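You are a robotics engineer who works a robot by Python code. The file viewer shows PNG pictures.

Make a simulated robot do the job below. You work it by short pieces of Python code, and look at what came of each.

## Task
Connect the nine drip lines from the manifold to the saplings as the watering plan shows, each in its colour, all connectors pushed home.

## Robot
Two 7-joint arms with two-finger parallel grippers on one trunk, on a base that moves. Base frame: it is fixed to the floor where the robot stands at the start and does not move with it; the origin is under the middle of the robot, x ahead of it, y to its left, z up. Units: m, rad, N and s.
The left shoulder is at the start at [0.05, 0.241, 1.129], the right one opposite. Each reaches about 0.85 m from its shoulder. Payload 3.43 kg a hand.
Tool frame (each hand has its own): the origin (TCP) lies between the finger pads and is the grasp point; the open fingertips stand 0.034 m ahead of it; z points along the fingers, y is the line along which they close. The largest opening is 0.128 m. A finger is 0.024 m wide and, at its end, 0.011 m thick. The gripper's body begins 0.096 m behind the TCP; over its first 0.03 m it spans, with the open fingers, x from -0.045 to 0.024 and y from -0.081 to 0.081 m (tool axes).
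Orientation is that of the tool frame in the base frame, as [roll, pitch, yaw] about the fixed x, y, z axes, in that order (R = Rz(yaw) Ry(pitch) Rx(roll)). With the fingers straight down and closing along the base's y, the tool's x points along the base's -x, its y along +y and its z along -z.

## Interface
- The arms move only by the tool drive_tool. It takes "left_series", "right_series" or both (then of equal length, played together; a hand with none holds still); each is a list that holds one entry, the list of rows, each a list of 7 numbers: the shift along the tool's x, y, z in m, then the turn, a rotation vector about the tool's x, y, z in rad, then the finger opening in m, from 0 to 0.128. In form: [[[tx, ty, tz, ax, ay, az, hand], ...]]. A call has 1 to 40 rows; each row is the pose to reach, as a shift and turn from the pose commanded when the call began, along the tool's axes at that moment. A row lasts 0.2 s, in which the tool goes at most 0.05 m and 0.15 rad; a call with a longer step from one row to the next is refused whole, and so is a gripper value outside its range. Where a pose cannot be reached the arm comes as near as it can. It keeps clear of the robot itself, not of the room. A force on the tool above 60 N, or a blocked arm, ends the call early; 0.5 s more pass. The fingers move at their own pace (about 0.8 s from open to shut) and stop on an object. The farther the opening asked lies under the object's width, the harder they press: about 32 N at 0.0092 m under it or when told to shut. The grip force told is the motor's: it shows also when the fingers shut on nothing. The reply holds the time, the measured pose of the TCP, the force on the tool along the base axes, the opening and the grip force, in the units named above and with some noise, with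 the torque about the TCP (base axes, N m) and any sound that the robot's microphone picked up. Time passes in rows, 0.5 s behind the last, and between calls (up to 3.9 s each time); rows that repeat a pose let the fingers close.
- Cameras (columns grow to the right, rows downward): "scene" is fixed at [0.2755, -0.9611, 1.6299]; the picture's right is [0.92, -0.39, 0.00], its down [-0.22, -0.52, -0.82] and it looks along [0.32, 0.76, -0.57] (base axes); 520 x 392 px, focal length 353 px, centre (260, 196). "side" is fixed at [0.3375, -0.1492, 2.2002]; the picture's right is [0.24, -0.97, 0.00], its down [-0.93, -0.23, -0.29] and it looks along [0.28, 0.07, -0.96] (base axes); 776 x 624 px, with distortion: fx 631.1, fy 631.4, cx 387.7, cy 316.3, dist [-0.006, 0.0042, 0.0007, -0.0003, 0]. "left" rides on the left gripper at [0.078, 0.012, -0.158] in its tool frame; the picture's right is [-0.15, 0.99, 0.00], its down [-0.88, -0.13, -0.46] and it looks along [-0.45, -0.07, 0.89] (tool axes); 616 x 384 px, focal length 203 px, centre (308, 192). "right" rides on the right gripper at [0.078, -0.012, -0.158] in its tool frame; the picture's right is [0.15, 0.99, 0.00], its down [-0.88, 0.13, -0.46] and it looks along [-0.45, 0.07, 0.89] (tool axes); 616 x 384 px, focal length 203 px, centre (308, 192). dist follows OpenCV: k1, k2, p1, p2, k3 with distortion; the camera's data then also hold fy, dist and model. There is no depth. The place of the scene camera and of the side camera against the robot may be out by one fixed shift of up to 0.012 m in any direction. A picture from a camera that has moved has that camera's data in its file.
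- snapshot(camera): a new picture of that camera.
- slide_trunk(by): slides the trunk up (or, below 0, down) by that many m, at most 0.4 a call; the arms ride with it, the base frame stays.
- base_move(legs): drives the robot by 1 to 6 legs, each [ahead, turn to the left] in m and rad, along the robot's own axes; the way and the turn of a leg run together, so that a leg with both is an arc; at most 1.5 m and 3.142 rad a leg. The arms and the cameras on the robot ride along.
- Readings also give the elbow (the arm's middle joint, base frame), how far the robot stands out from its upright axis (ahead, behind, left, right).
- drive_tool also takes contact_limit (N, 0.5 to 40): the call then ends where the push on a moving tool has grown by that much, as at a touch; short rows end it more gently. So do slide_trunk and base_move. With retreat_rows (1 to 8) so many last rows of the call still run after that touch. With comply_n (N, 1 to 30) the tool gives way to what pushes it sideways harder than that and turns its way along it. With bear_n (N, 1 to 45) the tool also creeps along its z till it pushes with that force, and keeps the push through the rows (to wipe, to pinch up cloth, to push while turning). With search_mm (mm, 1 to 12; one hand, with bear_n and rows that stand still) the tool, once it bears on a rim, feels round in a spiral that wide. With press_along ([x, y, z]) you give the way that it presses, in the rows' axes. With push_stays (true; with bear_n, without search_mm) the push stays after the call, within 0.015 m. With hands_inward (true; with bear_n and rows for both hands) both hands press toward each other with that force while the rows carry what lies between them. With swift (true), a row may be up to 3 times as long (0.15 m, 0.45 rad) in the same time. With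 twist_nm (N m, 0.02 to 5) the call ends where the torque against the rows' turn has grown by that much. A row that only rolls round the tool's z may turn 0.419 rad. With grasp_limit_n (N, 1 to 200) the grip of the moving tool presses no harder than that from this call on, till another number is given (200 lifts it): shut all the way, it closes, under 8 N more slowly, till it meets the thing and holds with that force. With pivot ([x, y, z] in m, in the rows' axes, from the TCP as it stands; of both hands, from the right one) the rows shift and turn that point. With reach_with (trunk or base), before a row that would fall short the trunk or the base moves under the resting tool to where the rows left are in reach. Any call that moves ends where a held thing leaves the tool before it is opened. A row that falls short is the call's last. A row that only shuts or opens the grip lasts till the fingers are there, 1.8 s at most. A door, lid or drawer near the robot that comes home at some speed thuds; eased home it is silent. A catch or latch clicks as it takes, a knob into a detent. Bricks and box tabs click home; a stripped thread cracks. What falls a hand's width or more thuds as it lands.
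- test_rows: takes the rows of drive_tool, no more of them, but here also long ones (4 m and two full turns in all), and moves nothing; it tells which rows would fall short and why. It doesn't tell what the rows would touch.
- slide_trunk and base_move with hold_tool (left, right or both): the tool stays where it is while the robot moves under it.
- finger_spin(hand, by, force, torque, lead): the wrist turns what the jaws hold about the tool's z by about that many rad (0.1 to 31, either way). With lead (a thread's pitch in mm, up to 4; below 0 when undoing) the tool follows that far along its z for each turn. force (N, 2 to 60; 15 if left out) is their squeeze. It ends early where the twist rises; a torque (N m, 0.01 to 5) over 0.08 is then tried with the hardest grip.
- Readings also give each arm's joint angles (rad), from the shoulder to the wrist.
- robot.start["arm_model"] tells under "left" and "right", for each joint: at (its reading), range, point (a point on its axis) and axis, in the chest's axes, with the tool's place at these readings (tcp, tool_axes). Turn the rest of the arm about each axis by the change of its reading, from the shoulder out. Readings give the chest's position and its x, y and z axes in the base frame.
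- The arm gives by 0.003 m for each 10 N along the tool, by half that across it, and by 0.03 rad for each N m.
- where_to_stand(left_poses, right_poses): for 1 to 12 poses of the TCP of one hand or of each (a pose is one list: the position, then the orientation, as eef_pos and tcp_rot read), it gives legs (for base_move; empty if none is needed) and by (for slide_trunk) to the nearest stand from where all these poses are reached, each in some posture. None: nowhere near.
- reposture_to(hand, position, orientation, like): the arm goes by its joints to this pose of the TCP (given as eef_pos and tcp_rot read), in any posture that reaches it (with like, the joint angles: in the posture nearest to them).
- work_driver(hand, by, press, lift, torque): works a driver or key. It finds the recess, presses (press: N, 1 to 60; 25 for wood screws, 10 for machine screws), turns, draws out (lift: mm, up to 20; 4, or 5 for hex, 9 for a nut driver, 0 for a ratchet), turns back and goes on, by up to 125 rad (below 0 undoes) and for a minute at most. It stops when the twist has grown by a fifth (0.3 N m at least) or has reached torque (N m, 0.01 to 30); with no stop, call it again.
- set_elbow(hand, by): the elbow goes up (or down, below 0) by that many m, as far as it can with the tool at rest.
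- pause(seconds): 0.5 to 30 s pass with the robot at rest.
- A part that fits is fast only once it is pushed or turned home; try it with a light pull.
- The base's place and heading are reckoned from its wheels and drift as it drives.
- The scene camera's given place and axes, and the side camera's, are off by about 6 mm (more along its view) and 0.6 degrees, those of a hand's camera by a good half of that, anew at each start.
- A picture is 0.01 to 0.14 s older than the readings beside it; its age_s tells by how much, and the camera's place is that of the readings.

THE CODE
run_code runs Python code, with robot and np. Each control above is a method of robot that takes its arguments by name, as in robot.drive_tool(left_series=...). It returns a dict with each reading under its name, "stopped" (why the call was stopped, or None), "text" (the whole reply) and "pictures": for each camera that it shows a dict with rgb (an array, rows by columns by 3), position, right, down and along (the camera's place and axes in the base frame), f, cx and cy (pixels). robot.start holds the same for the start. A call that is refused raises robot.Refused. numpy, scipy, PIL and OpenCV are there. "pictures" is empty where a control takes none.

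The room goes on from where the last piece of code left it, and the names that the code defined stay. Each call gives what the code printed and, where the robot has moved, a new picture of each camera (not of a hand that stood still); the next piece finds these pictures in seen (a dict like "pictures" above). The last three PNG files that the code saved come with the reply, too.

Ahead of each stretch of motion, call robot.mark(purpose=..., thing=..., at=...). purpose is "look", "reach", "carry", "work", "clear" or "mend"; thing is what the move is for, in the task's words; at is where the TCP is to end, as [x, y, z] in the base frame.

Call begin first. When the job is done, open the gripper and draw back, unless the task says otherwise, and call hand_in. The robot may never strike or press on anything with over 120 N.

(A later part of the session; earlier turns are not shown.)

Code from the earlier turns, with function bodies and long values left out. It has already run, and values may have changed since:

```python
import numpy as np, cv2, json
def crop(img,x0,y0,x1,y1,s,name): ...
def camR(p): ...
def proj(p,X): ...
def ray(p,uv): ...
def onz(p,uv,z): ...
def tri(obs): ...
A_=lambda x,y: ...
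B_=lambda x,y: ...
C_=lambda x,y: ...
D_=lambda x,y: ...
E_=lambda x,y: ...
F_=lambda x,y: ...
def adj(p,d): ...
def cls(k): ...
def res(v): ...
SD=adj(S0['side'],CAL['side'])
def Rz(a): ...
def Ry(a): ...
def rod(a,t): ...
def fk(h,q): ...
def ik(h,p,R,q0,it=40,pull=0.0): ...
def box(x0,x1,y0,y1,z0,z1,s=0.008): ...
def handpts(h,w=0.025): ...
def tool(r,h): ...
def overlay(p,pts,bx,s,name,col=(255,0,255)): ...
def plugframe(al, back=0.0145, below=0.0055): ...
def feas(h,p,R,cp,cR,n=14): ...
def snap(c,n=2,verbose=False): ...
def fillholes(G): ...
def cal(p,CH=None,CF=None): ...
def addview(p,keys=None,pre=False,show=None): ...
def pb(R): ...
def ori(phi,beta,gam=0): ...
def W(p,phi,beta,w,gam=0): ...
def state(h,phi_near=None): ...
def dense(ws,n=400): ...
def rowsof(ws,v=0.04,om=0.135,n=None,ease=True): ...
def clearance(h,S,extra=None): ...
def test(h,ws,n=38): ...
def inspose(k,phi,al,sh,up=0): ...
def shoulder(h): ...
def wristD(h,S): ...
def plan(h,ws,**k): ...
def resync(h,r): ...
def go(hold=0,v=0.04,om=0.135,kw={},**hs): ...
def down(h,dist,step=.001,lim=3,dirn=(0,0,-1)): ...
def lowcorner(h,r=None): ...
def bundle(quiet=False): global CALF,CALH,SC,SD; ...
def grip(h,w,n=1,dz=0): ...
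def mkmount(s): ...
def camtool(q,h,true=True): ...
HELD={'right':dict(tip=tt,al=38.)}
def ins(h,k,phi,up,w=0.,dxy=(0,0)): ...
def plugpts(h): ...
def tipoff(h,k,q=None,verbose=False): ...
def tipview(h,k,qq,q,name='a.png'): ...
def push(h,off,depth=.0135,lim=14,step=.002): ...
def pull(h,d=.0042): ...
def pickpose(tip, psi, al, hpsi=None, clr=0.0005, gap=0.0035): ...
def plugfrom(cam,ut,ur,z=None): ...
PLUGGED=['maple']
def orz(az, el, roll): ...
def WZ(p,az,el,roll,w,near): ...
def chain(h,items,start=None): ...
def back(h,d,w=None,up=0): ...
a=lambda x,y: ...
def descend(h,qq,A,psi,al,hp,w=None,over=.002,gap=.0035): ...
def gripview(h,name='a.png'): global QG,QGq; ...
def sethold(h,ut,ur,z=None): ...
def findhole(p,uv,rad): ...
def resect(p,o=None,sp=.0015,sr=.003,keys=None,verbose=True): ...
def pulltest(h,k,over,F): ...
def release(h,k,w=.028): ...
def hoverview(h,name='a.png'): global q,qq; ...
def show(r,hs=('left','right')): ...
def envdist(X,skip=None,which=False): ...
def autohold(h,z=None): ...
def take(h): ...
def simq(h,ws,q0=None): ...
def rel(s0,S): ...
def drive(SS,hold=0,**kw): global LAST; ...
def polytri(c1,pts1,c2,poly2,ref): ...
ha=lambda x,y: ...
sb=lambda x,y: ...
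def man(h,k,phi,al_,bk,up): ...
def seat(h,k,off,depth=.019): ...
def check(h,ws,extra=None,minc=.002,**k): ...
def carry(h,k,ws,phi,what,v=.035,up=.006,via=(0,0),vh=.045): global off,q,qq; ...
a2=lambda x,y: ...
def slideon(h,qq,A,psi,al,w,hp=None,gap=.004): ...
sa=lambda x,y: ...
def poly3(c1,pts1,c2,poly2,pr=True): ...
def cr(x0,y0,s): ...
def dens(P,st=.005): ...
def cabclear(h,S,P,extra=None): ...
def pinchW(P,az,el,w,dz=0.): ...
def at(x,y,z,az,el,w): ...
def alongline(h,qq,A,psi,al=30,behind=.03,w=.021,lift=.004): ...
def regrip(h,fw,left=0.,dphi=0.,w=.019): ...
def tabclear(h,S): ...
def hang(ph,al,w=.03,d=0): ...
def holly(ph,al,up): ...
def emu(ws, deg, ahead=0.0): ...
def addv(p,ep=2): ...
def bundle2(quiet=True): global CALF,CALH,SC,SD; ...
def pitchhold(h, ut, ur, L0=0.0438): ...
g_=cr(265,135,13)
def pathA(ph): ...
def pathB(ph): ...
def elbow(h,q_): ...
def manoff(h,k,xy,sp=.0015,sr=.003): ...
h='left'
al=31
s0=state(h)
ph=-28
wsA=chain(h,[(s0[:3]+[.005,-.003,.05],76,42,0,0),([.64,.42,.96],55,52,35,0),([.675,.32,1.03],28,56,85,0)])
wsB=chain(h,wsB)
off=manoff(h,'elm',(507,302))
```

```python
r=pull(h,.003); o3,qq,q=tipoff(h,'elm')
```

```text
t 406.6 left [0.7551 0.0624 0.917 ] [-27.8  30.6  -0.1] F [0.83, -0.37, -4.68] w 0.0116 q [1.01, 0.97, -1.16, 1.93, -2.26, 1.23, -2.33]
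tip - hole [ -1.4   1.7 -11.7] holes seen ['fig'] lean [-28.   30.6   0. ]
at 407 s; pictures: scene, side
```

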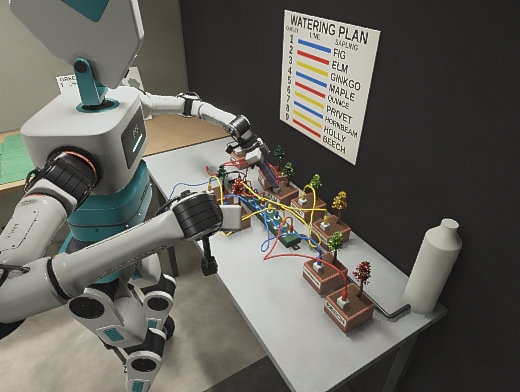

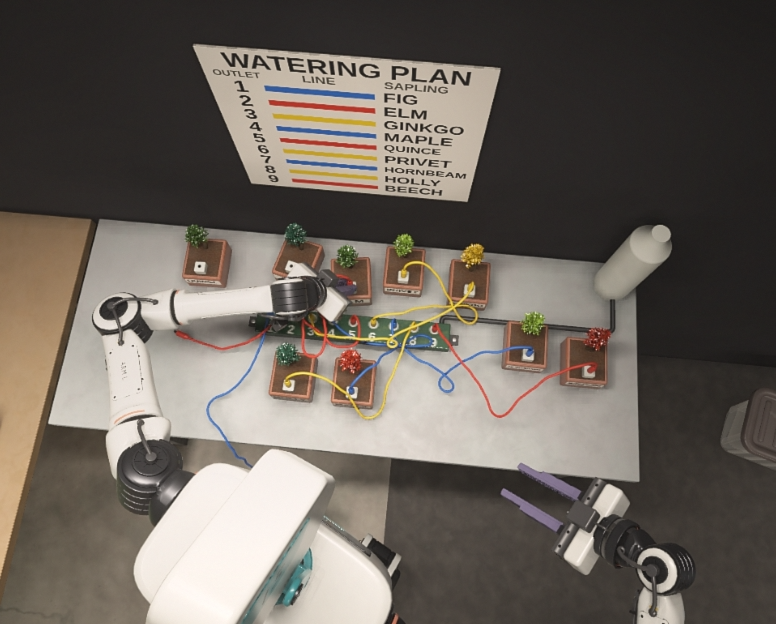

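```python
PLUGGED.append('elm')
s=snap('side',4); crop(s['rgb'],160,310,240,370,14,'s1.png')
```

```text
at 407 s; pictures: s1.png
```

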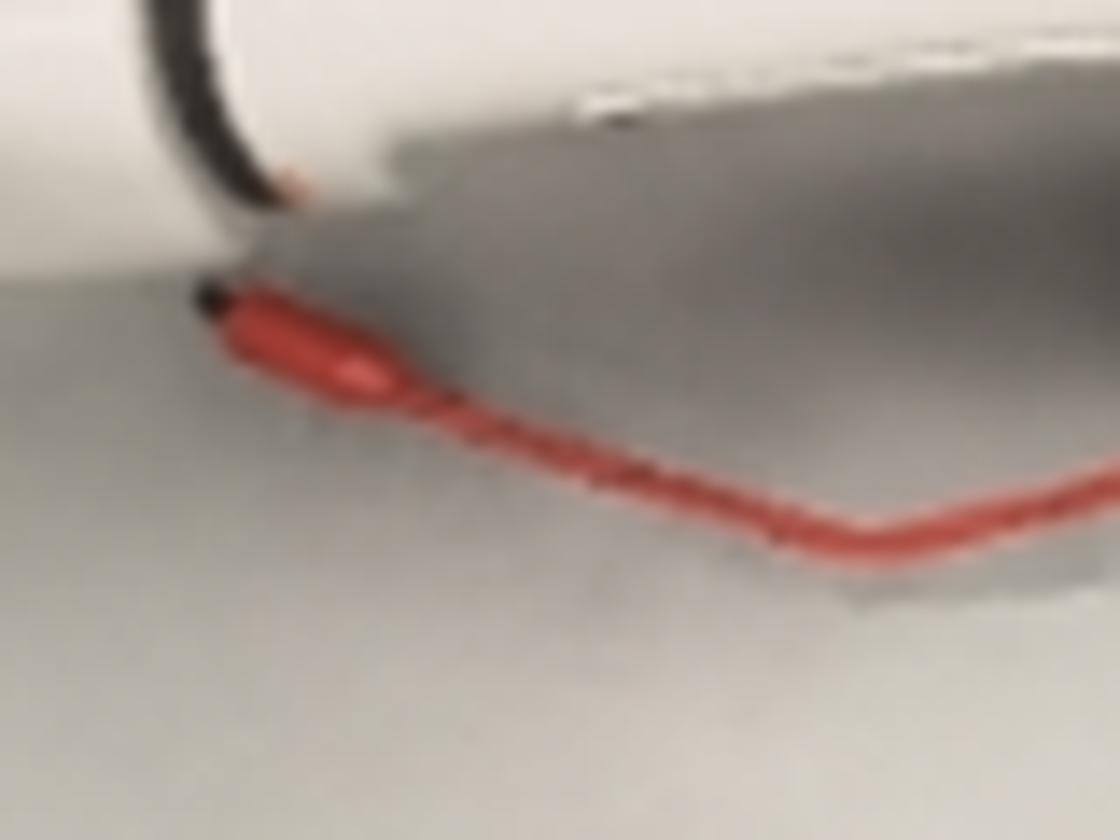

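```python
c=cr(160,310,14); A,psi=plugfrom(SD,c(190,291),c(412,395))
al=44; hp=round(psi)
p,R,sh,dd=pickpose(A,hp,al,hp,gap=.0042); x=W(p,hp-180,al-90,.026); print('pick clear',clearance(h,[x]))
b1=back(h,.045,.024); b2=back(h,.10,.024,up=.035)
w1=chain(h,[b1,b2])
w2=chain(h,[([.70,.17,1.09],-8,60,135,.026),([.665,.28,1.07],25,60,80,.026),([.62,.37,.99],58,58,25,.026),(p+[0,0,.06],hp-3,al+4,3,.026),x+[0,0,.022,0,0,0,0]],w1[-1])
SKIP='elm'; ok=check(h,w1+w2); Q=simq(h,w1+w2); print(np.round(Q[[0,10,20,30,-1]],2))
if ok:
    release(h,'elm',w=.024)
    r=go(left=w1); SKIP=None
    s=snap('side',3); crop(s['rgb'],130,210,420,430,5,'s1.png')
    s2=snap('scene',3); crop(s2['rgb'],170,80,320,225,8,'s2.png')
```

```text
plug [0.5969 0.4296 0.8076] 78.8 len 0.0426
pick clear (0.0172, 'c_holly', 0)
left rows 42 wristD [0.261, 0.369] clear (0.0291, 'c_elm', 0) | every row is in reach
[[ 1.03  0.99 -1.16  1.98 -2.24  1.25 -2.32  0.  ]
 [ 1.3   1.24 -0.95  2.22 -1.88  1.64 -1.47  0.  ]
 [ 1.29  1.45 -0.98  2.33 -1.9   1.77 -0.2   0.  ]
 [ 1.17  1.64 -1.09  2.36 -1.99  1.77  1.08  0.  ]
 [ 0.82  1.31 -1.47  2.16 -2.45  1.9   2.68  0.  ]]
released 0.0238 [-0.8, -0.3, 0.2] None
t 410.0 left [0.7104 0.0853 1.0423] [-27.8  30.6  -0.1] F [0.3, -0.2, 0.1] w 0.0238 q [1.2, 1.09, -1.02, 2.16, -1.99, 1.5, -2.3]
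at 410 s; pictures: scene, left, side, s1.png, s2.png
```

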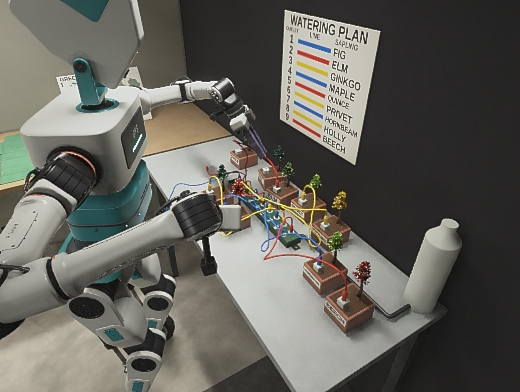

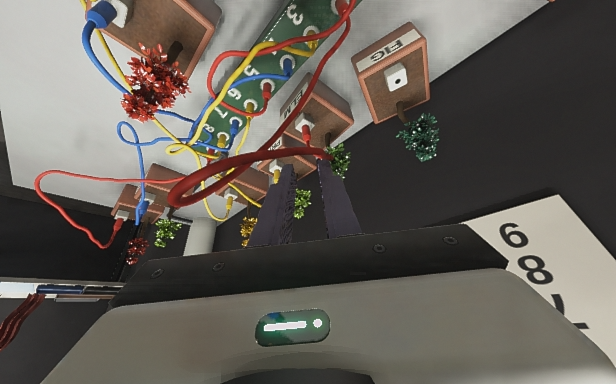

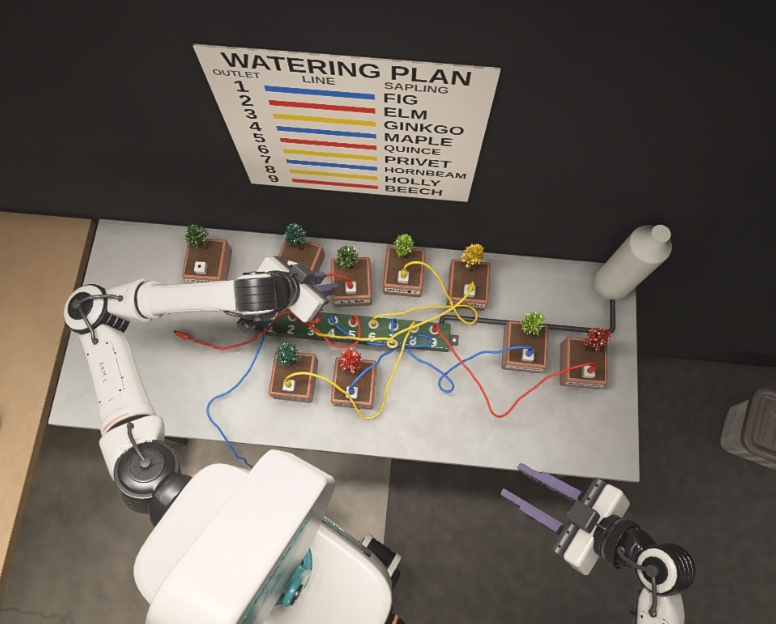

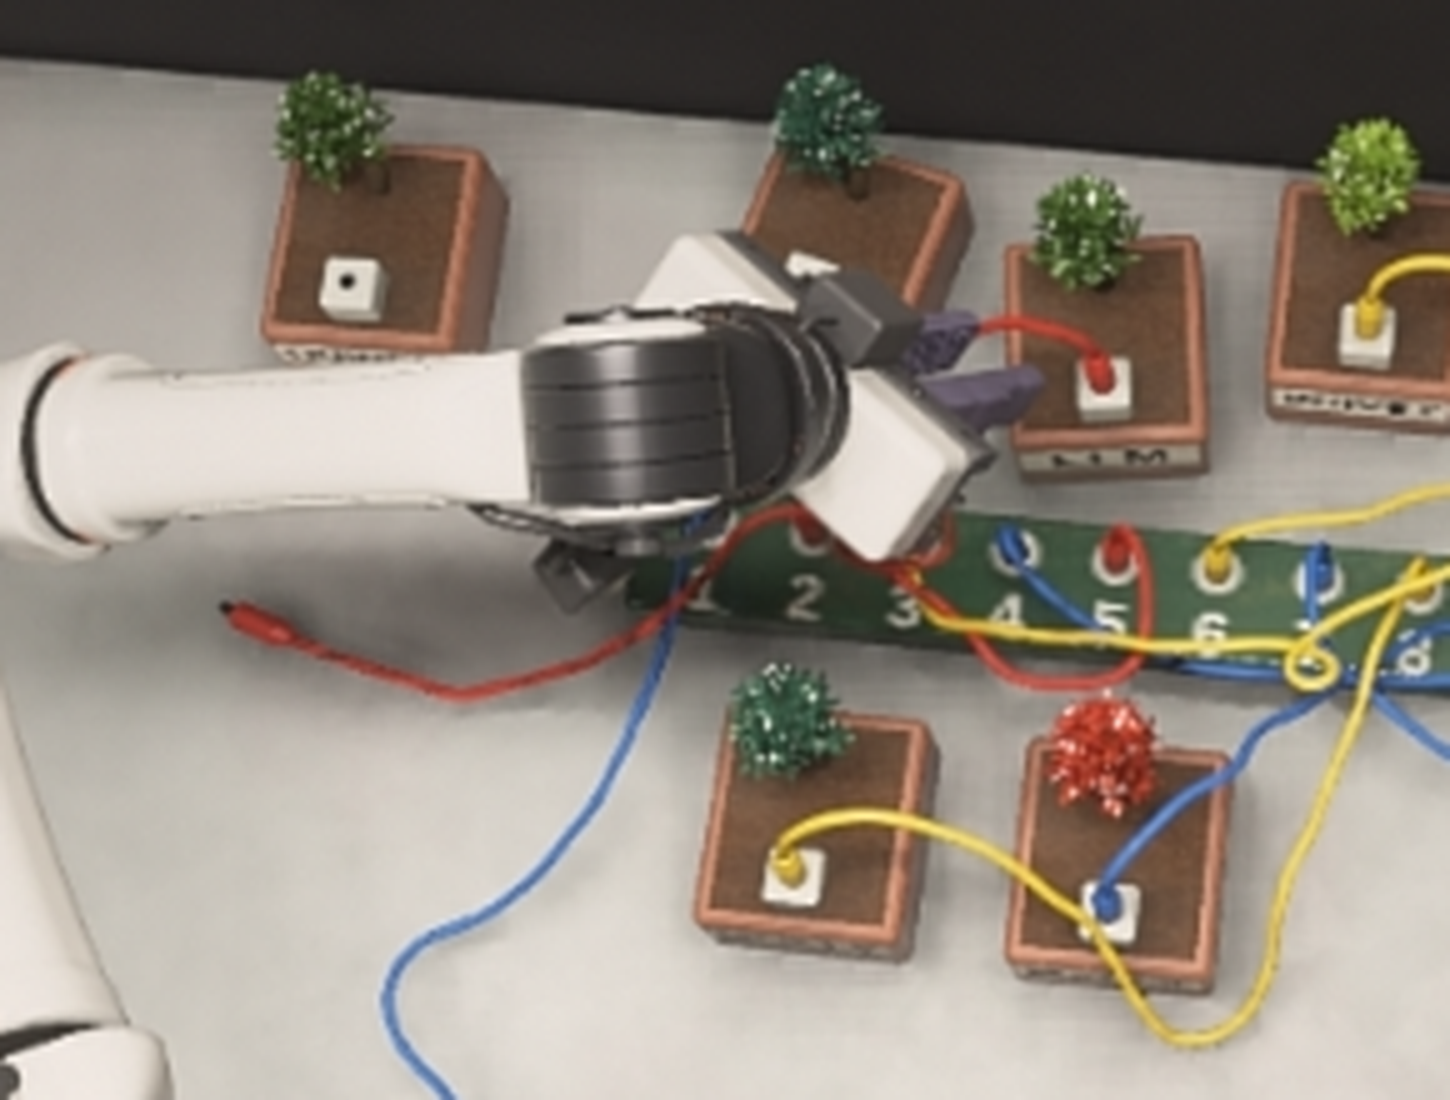

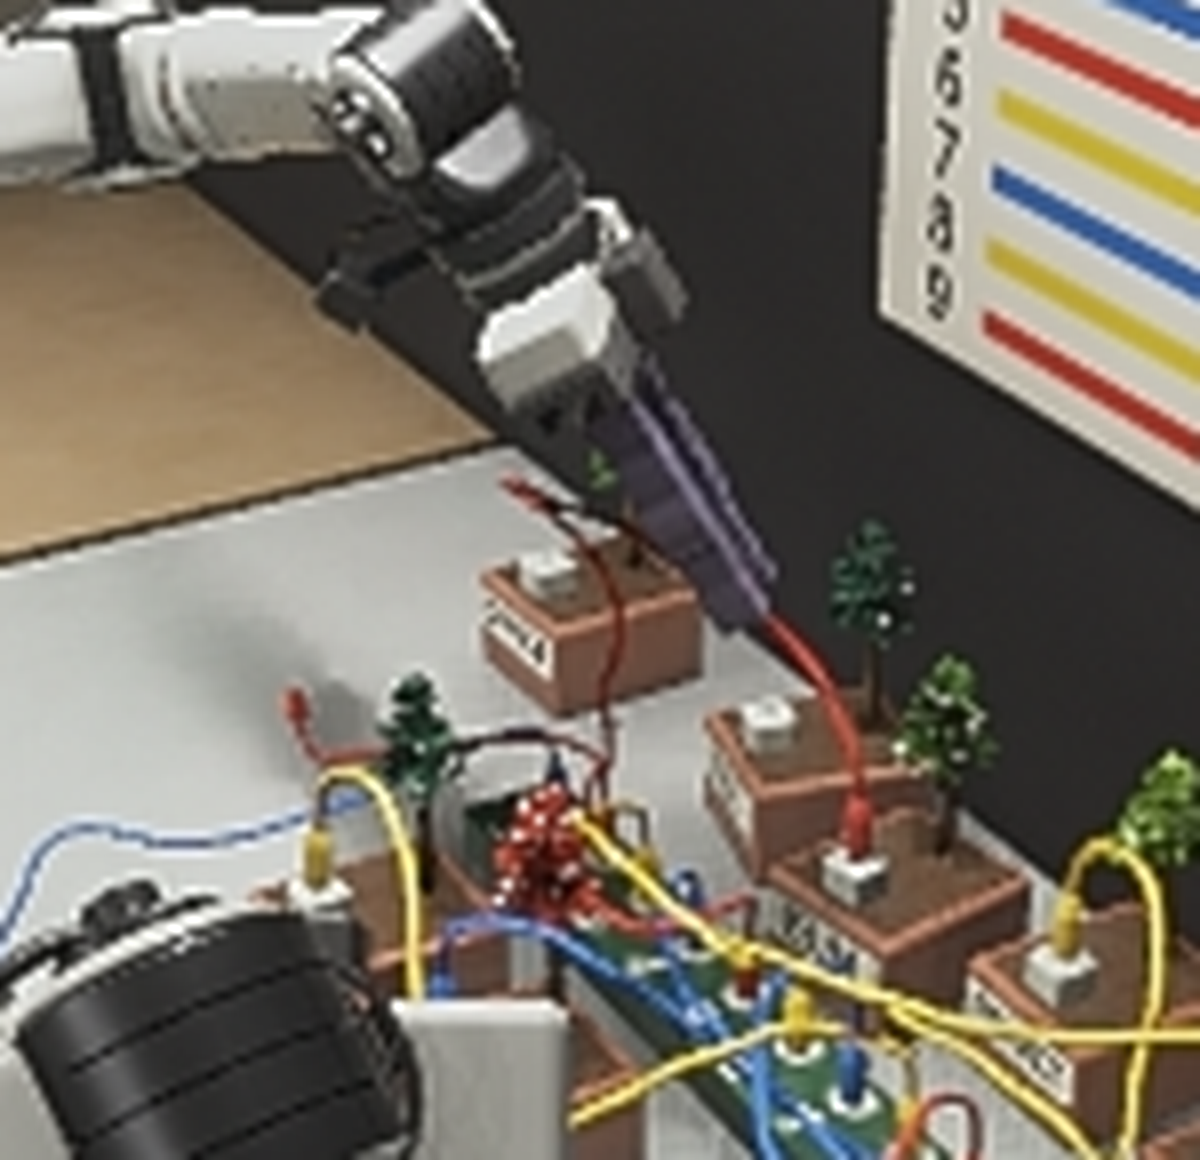

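```python
w2=chain(h,[([.712,.11,1.115],-22,56,168,.026),([.71,.20,1.135],-3,55,130,.026),([.68,.30,1.08],27,57,78,.026),([.625,.38,.99],58,57,25,.026),(p+[0,0,.06],hp-3,al+4,3,.026),x+[0,0,.022,0,0,0,0]])
if check(h,w2):
    robot.mark(purpose='reach',thing='free connector of red line from outlet 5',at=p.tolist())
    r=go(left=w2); hoverview(h)
    s=snap('side',3); crop(s['rgb'],130,210,420,430,5,'s1.png')
    s2=snap('scene',3); crop(s2['rgb'],170,80,320,225,8,'s2.png')
```

```text
left rows 39 wristD [0.264, 0.324] clear (0.0325, 'c_holly', 37) | every row is in reach
t 418.7 left [0.5873 0.3817 0.8534] [-101.4  -45.8   -0.4] F [0.2, 0.9, 0.1] w 0.026 q [0.71, 1.3, -1.35, 2.15, -2.48, 1.92, 2.66]
holes ['quince']
at 419 s; pictures: scene, left, side, a.png, s1.png, s2.png
```

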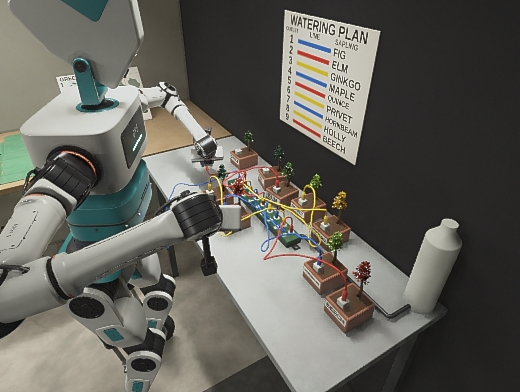

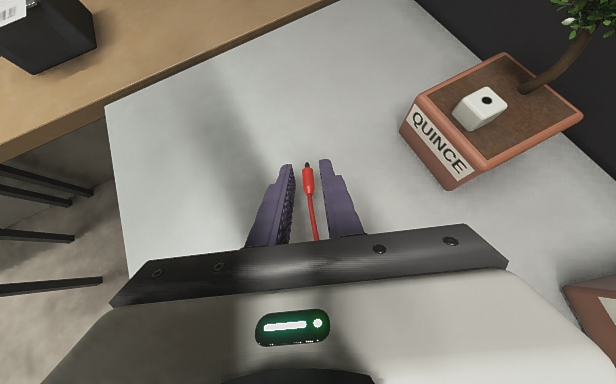

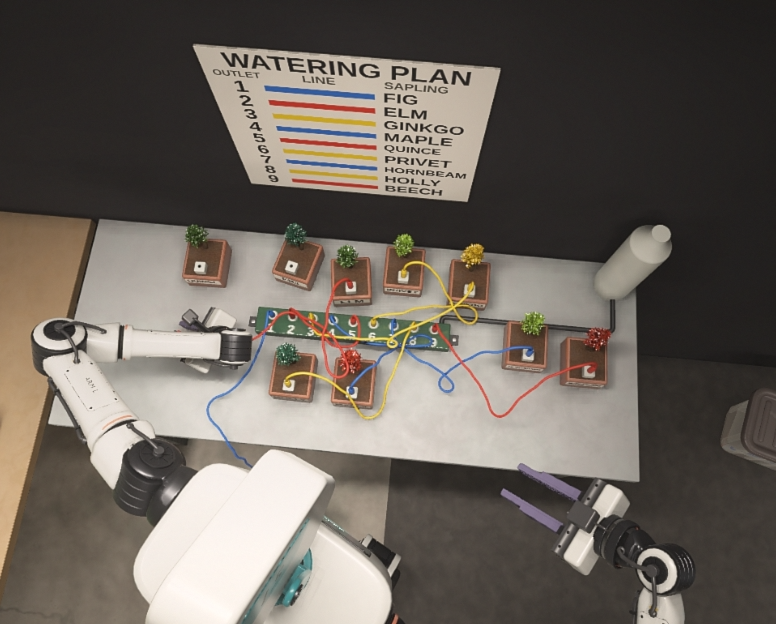

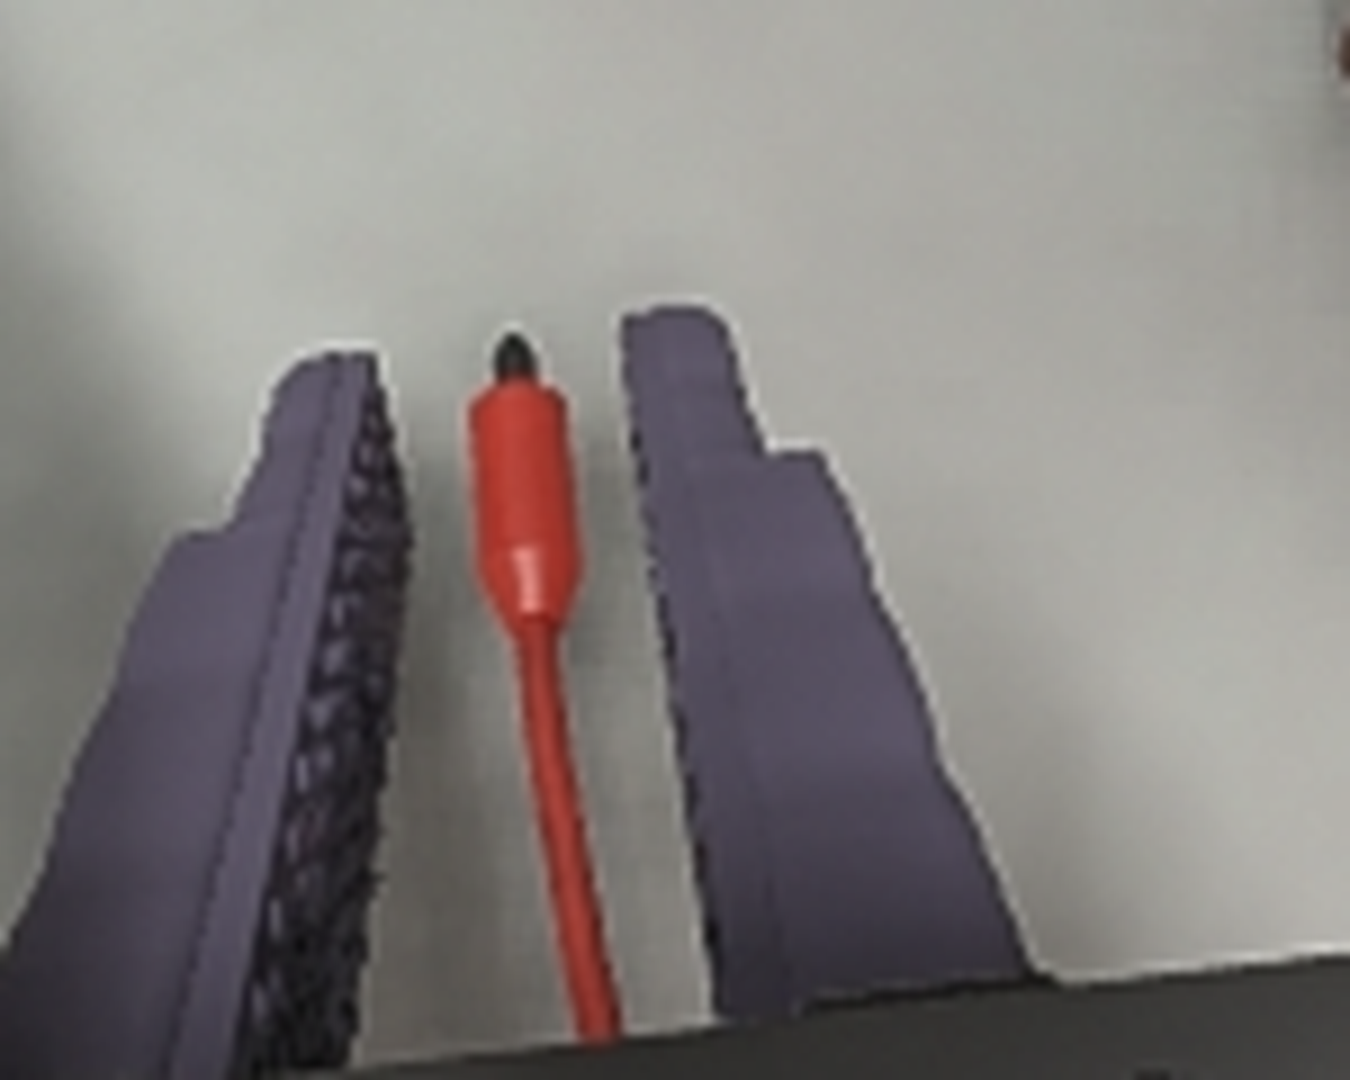

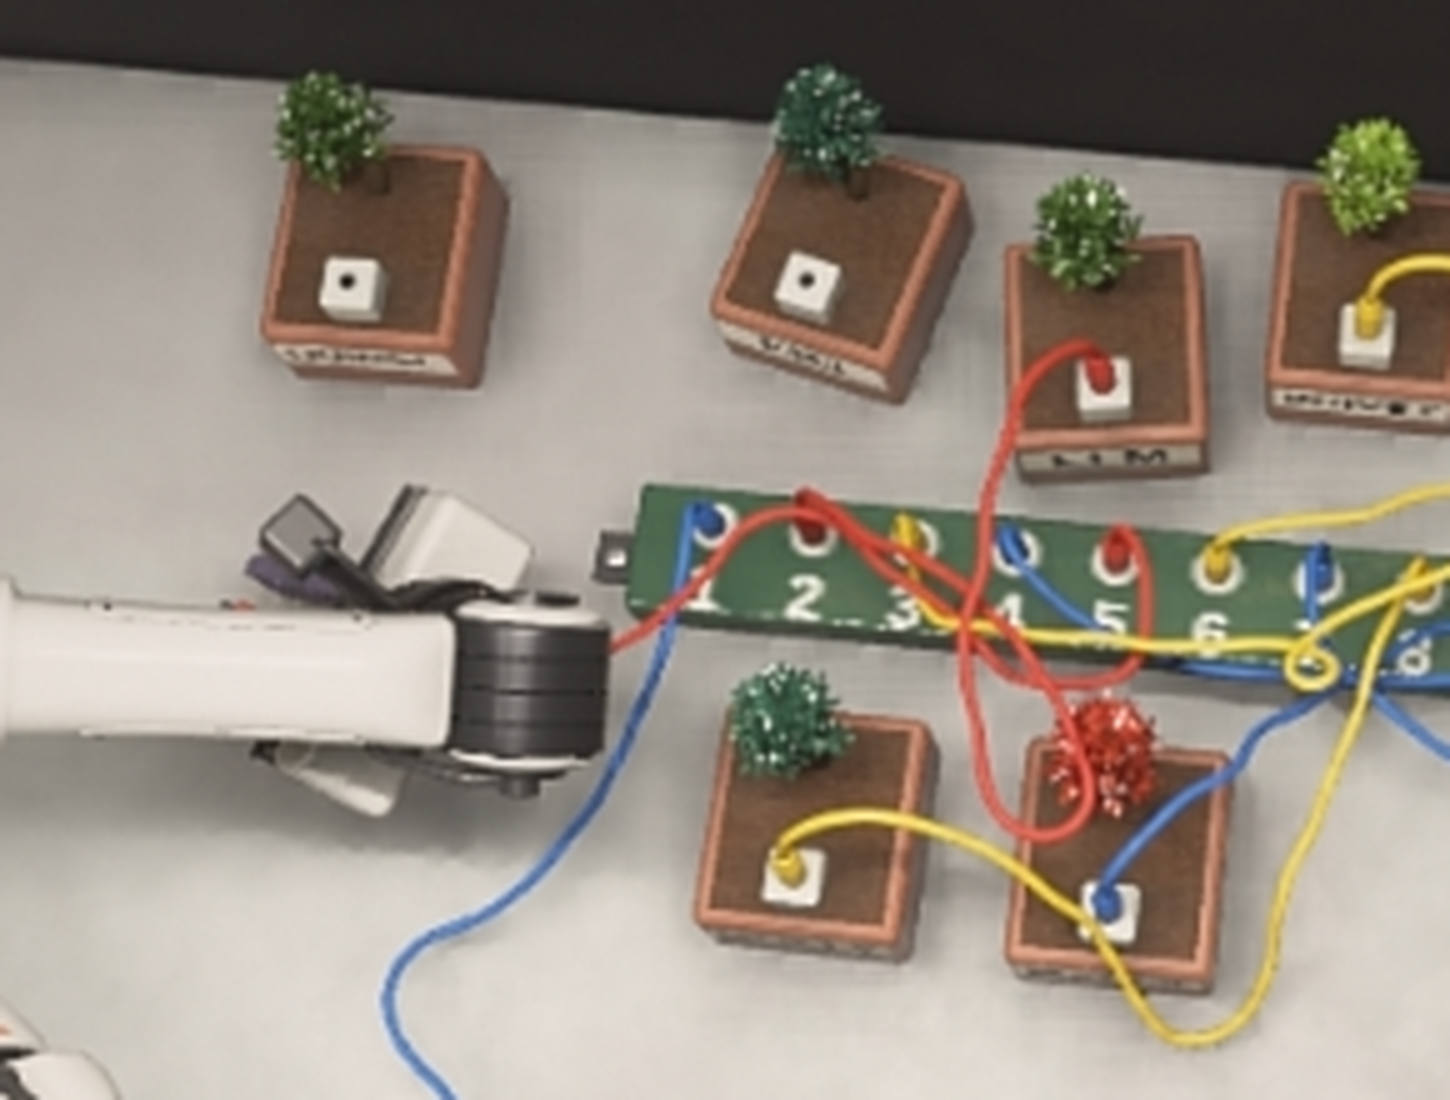

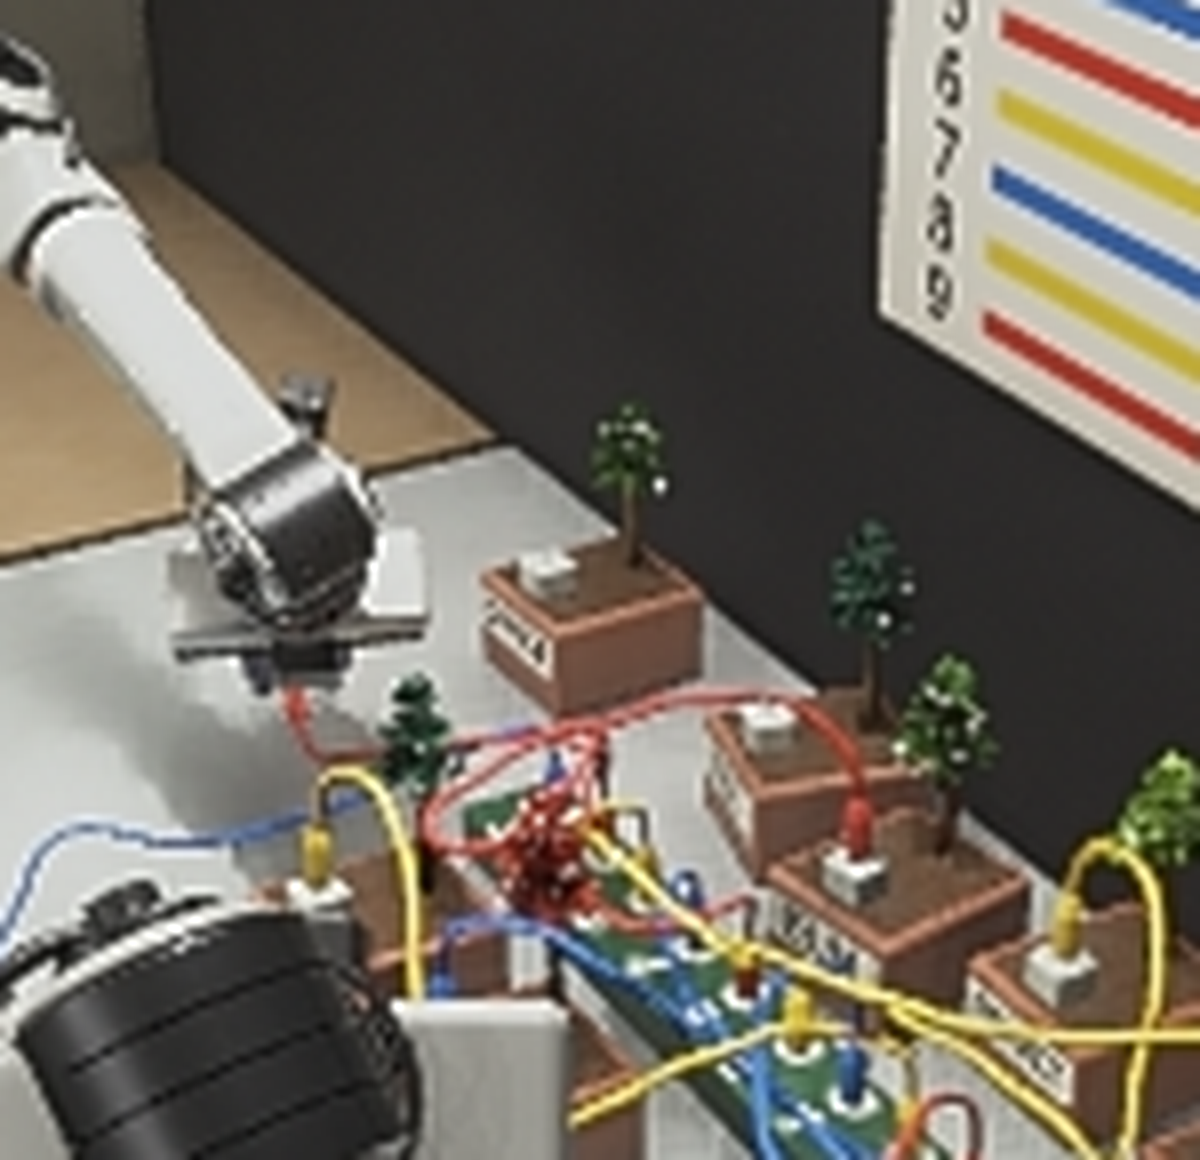

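```python
A,psi=plugfrom(qq,a(512,331),a(537,628))
n_=np.array([-np.sin(np.radians(psi)),np.cos(np.radians(psi)),0])
r=descend(h,qq,A+n_*.0012,psi,al,79,gap=.0038)
if r is not None: print(take(h))
```

```text
plug [0.5972 0.4295 0.8076] 77.4 len 0.041
target [0.5864 0.3842 0.8333] shift [ -1.1   2.5 -20.7] clear (0.0175, 'c_holly', 0)
t 420.6 left [0.5873 0.3847 0.8346] [-101.4  -45.8   -0.3] F [-0.4, 0.8, 0.4] w 0.026 q [0.68, 1.28, -1.37, 2.11, -2.51, 1.87, 2.67]
t 421.4 left [0.5871 0.3847 0.8346] [-101.4  -45.8   -0.3] F [-0.15, -0.22, 0.02] w 0.0115 q [0.68, 1.28, -1.37, 2.11, -2.51, 1.87, 2.67]
C1 [0.5884 0.4    0.8016] [-101.6  -45.7   -0.5] ['quince']
tip [0.0126 0.0006 0.0506] planned [0.0143 0.     0.051 ] al 44.3 gap 0.0023
True
at 422 s; pictures: scene, left, side, g.png
```

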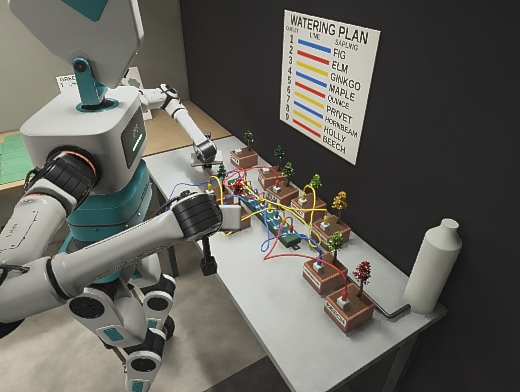

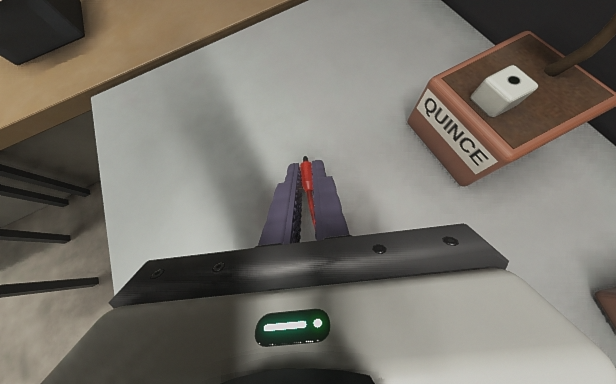

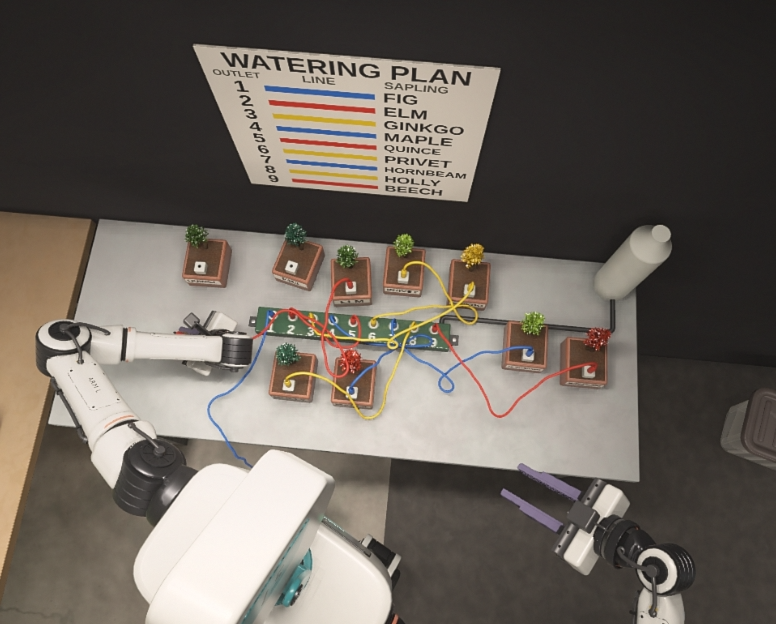

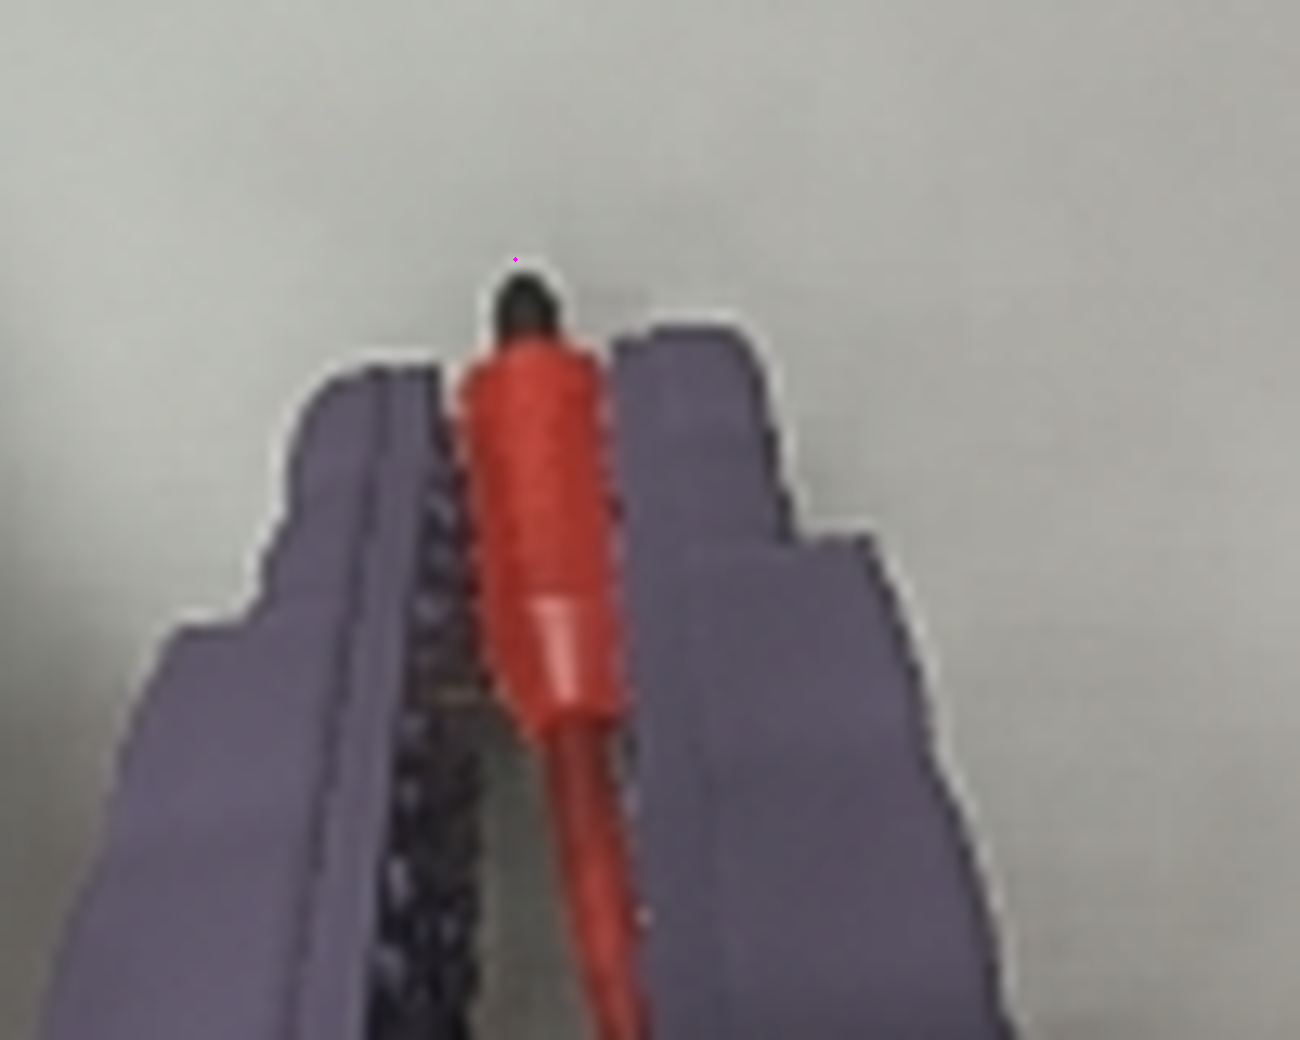

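```python
H0=dict(HELD['left'])
pitchhold(h,g_(522,272),g_(577,738))
print(HELD['left'])
s=snap('side',4); crop(s['rgb'],190,270,400,400,7,'s1.png')
s2=snap('scene',4); crop(s2['rgb'],190,140,300,215,12,'s2.png')
SKIP='quince'; s0=state(h)
for ph in(-55,-48):
    ws=chain(h,[s0+[.003,0,.035,2,6,0,0],W([.64,.385,.94],-82,-5,0),W([.69,.40,.985],-62,25,0),ins(h,'quince',ph,.035),ins(h,'quince',ph,.007)])
    for w_ in ws: w_[6]=0
    check(h,ws,extra=plugpts(h)); print(clearance(h,[ins(h,'quince',ph,-.011,w=.024)])); Q=simq(h,ws); print(np.round(Q[-1],2))
    print([ (i,)+clearance(h,[x],plugpts(h))[:2] for i,x in enumerate(plan(h,ws))][::2])
```

```text
pitch 7.25 al 37.0 tip [0.0127 0.0003 0.0525] yaw -0.8 gap 0.0052
{'tip': array([0.0127, 0.0003, 0.0525]), 'al': np.float64(37.01879979165688)}
left rows 16 wristD [0.316, 0.474] clear (0.007, 's_quince', 14) | every row is in reach
(0.0045, 's_quince', 0)
[ 1.04  1.77 -1.44  1.5  -0.77  0.87  1.88  0.  ]
[(0, 0.0392, 'c_holly'), (2, 0.0946, 'p_quince'), (4, 0.0829, 'p_quince'), (6, 0.0727, 'p_quince'), (8, 0.0705, 's_quince'), (10, 0.0669, 's_quince'), (12, 0.0344, 'c_quince'), (14, 0.0076, 'c_quince')]
left rows 16 wristD [0.316, 0.454] clear (0.007, 's_quince', 14) | every row is in reach
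(0.0047, 's_quince', 0)
[ 1.03  1.82 -1.45  1.6  -0.82  0.76  2.04  0.  ]
[(0, 0.0401, 'c_holly'), (2, 0.0941, 'p_quince'), (4, 0.0818, 'p_quince'), (6, 0.0722, 'p_quince'), (8, 0.07, 's_quince'), (10, 0.0607, 'c_quince'), (12, 0.0292, 'c_quince'), (14, 0.0077, 'c_quince')]
at 422 s; pictures: scene, side, s1.png, s2.png
```

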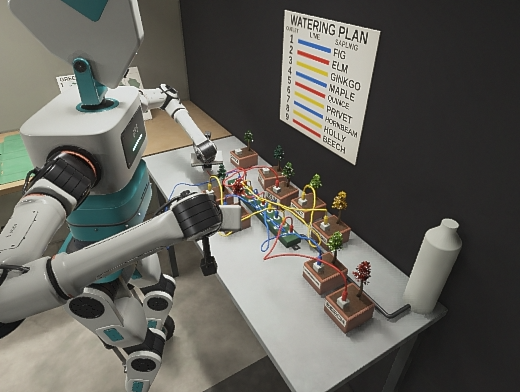

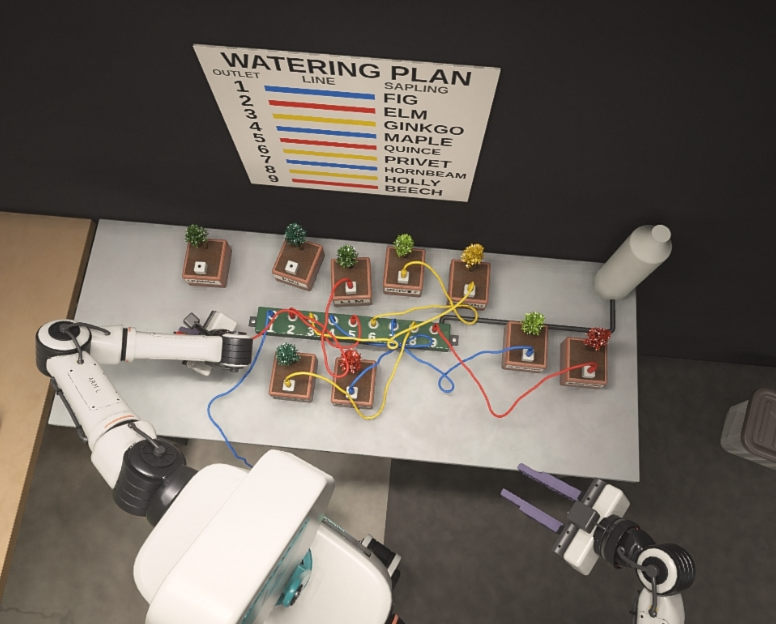

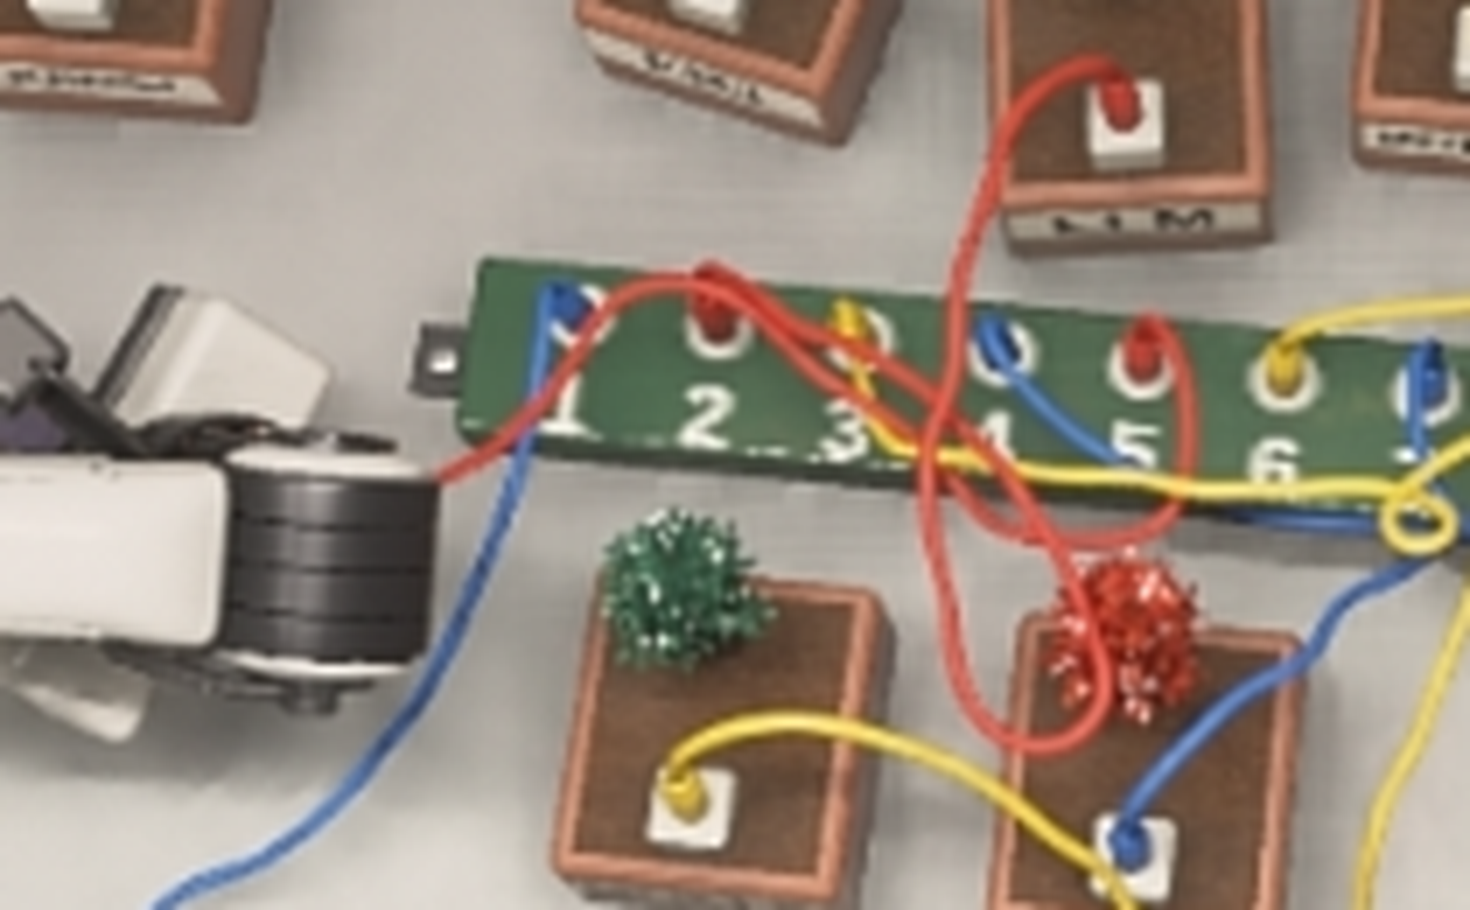

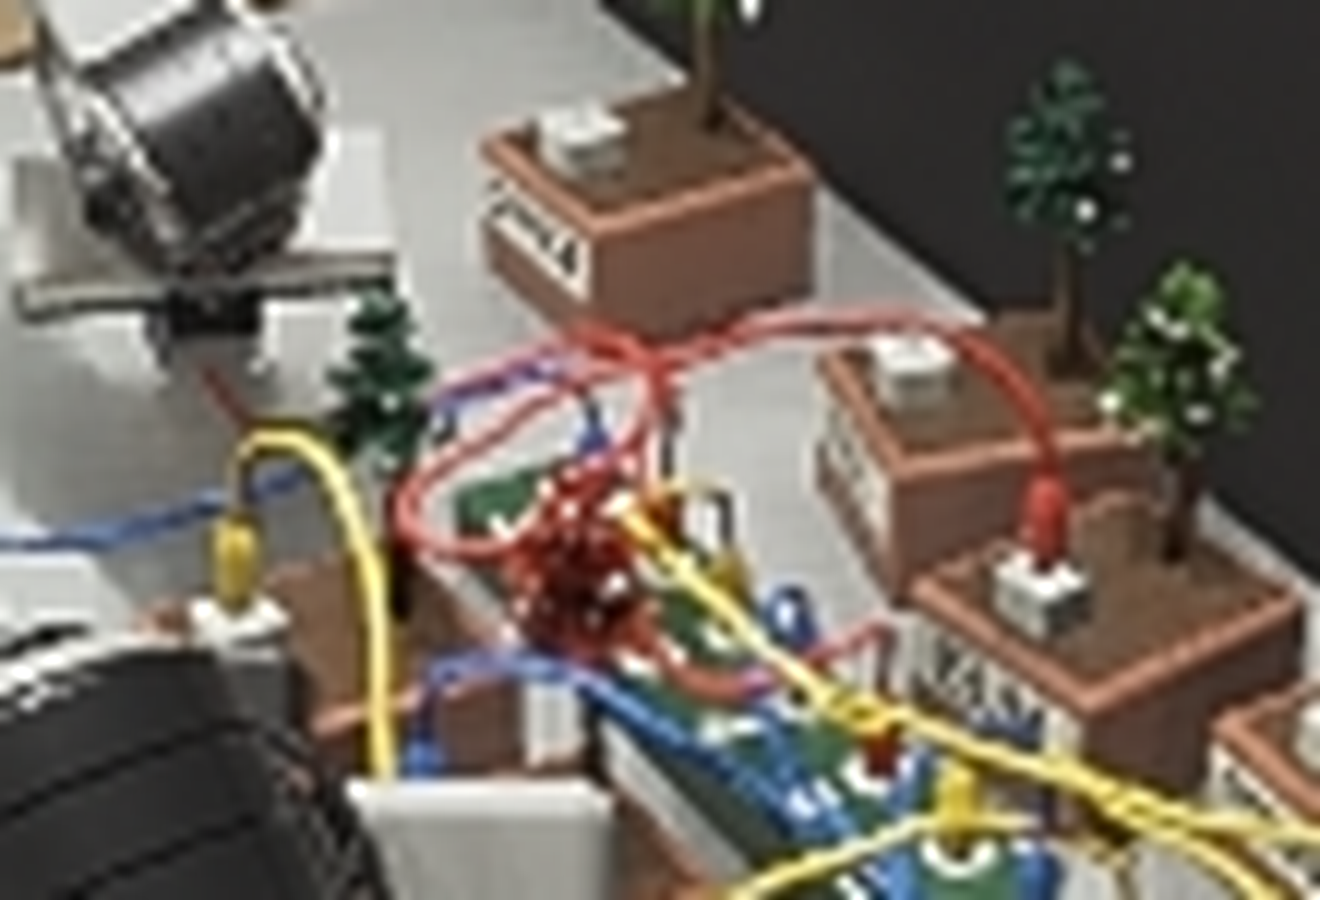

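```python
ph=-53; s0=state(h); s0[6]=0
carry(h,'quince',[s0+[.003,0,.035,2,6,0,0],W([.64,.38,.935],-82,-5,0),W([.685,.395,.975],-62,25,0)],ph,'red line from outlet 5',v=.033,up=.007,vh=.033)
s=snap('side',3); crop(s['rgb'],130,210,420,430,5,'s1.png')
```

```text
left rows 16 wristD [0.316, 0.473] clear (-0.0024, 's_quince', 14) | every row is in reach
left rows 16 wristD [0.316, 0.468] clear (0.007, 's_quince', 14) | every row is in reach
t 425.2 left [0.7272 0.4096 0.937 ] [-52.8  37.1  -0.2] F [0.2, 0.0, 0.5] w 0.0116 q [1.06, 1.78, -1.46, 1.53, -0.78, 0.84, 1.92]
tip - hole [-0.1 -1.8  8.3] holes seen ['quince'] lean [-52.9  37.1  -0.3]
at 425 s; pictures: scene, left, side, a.png, s1.png
```

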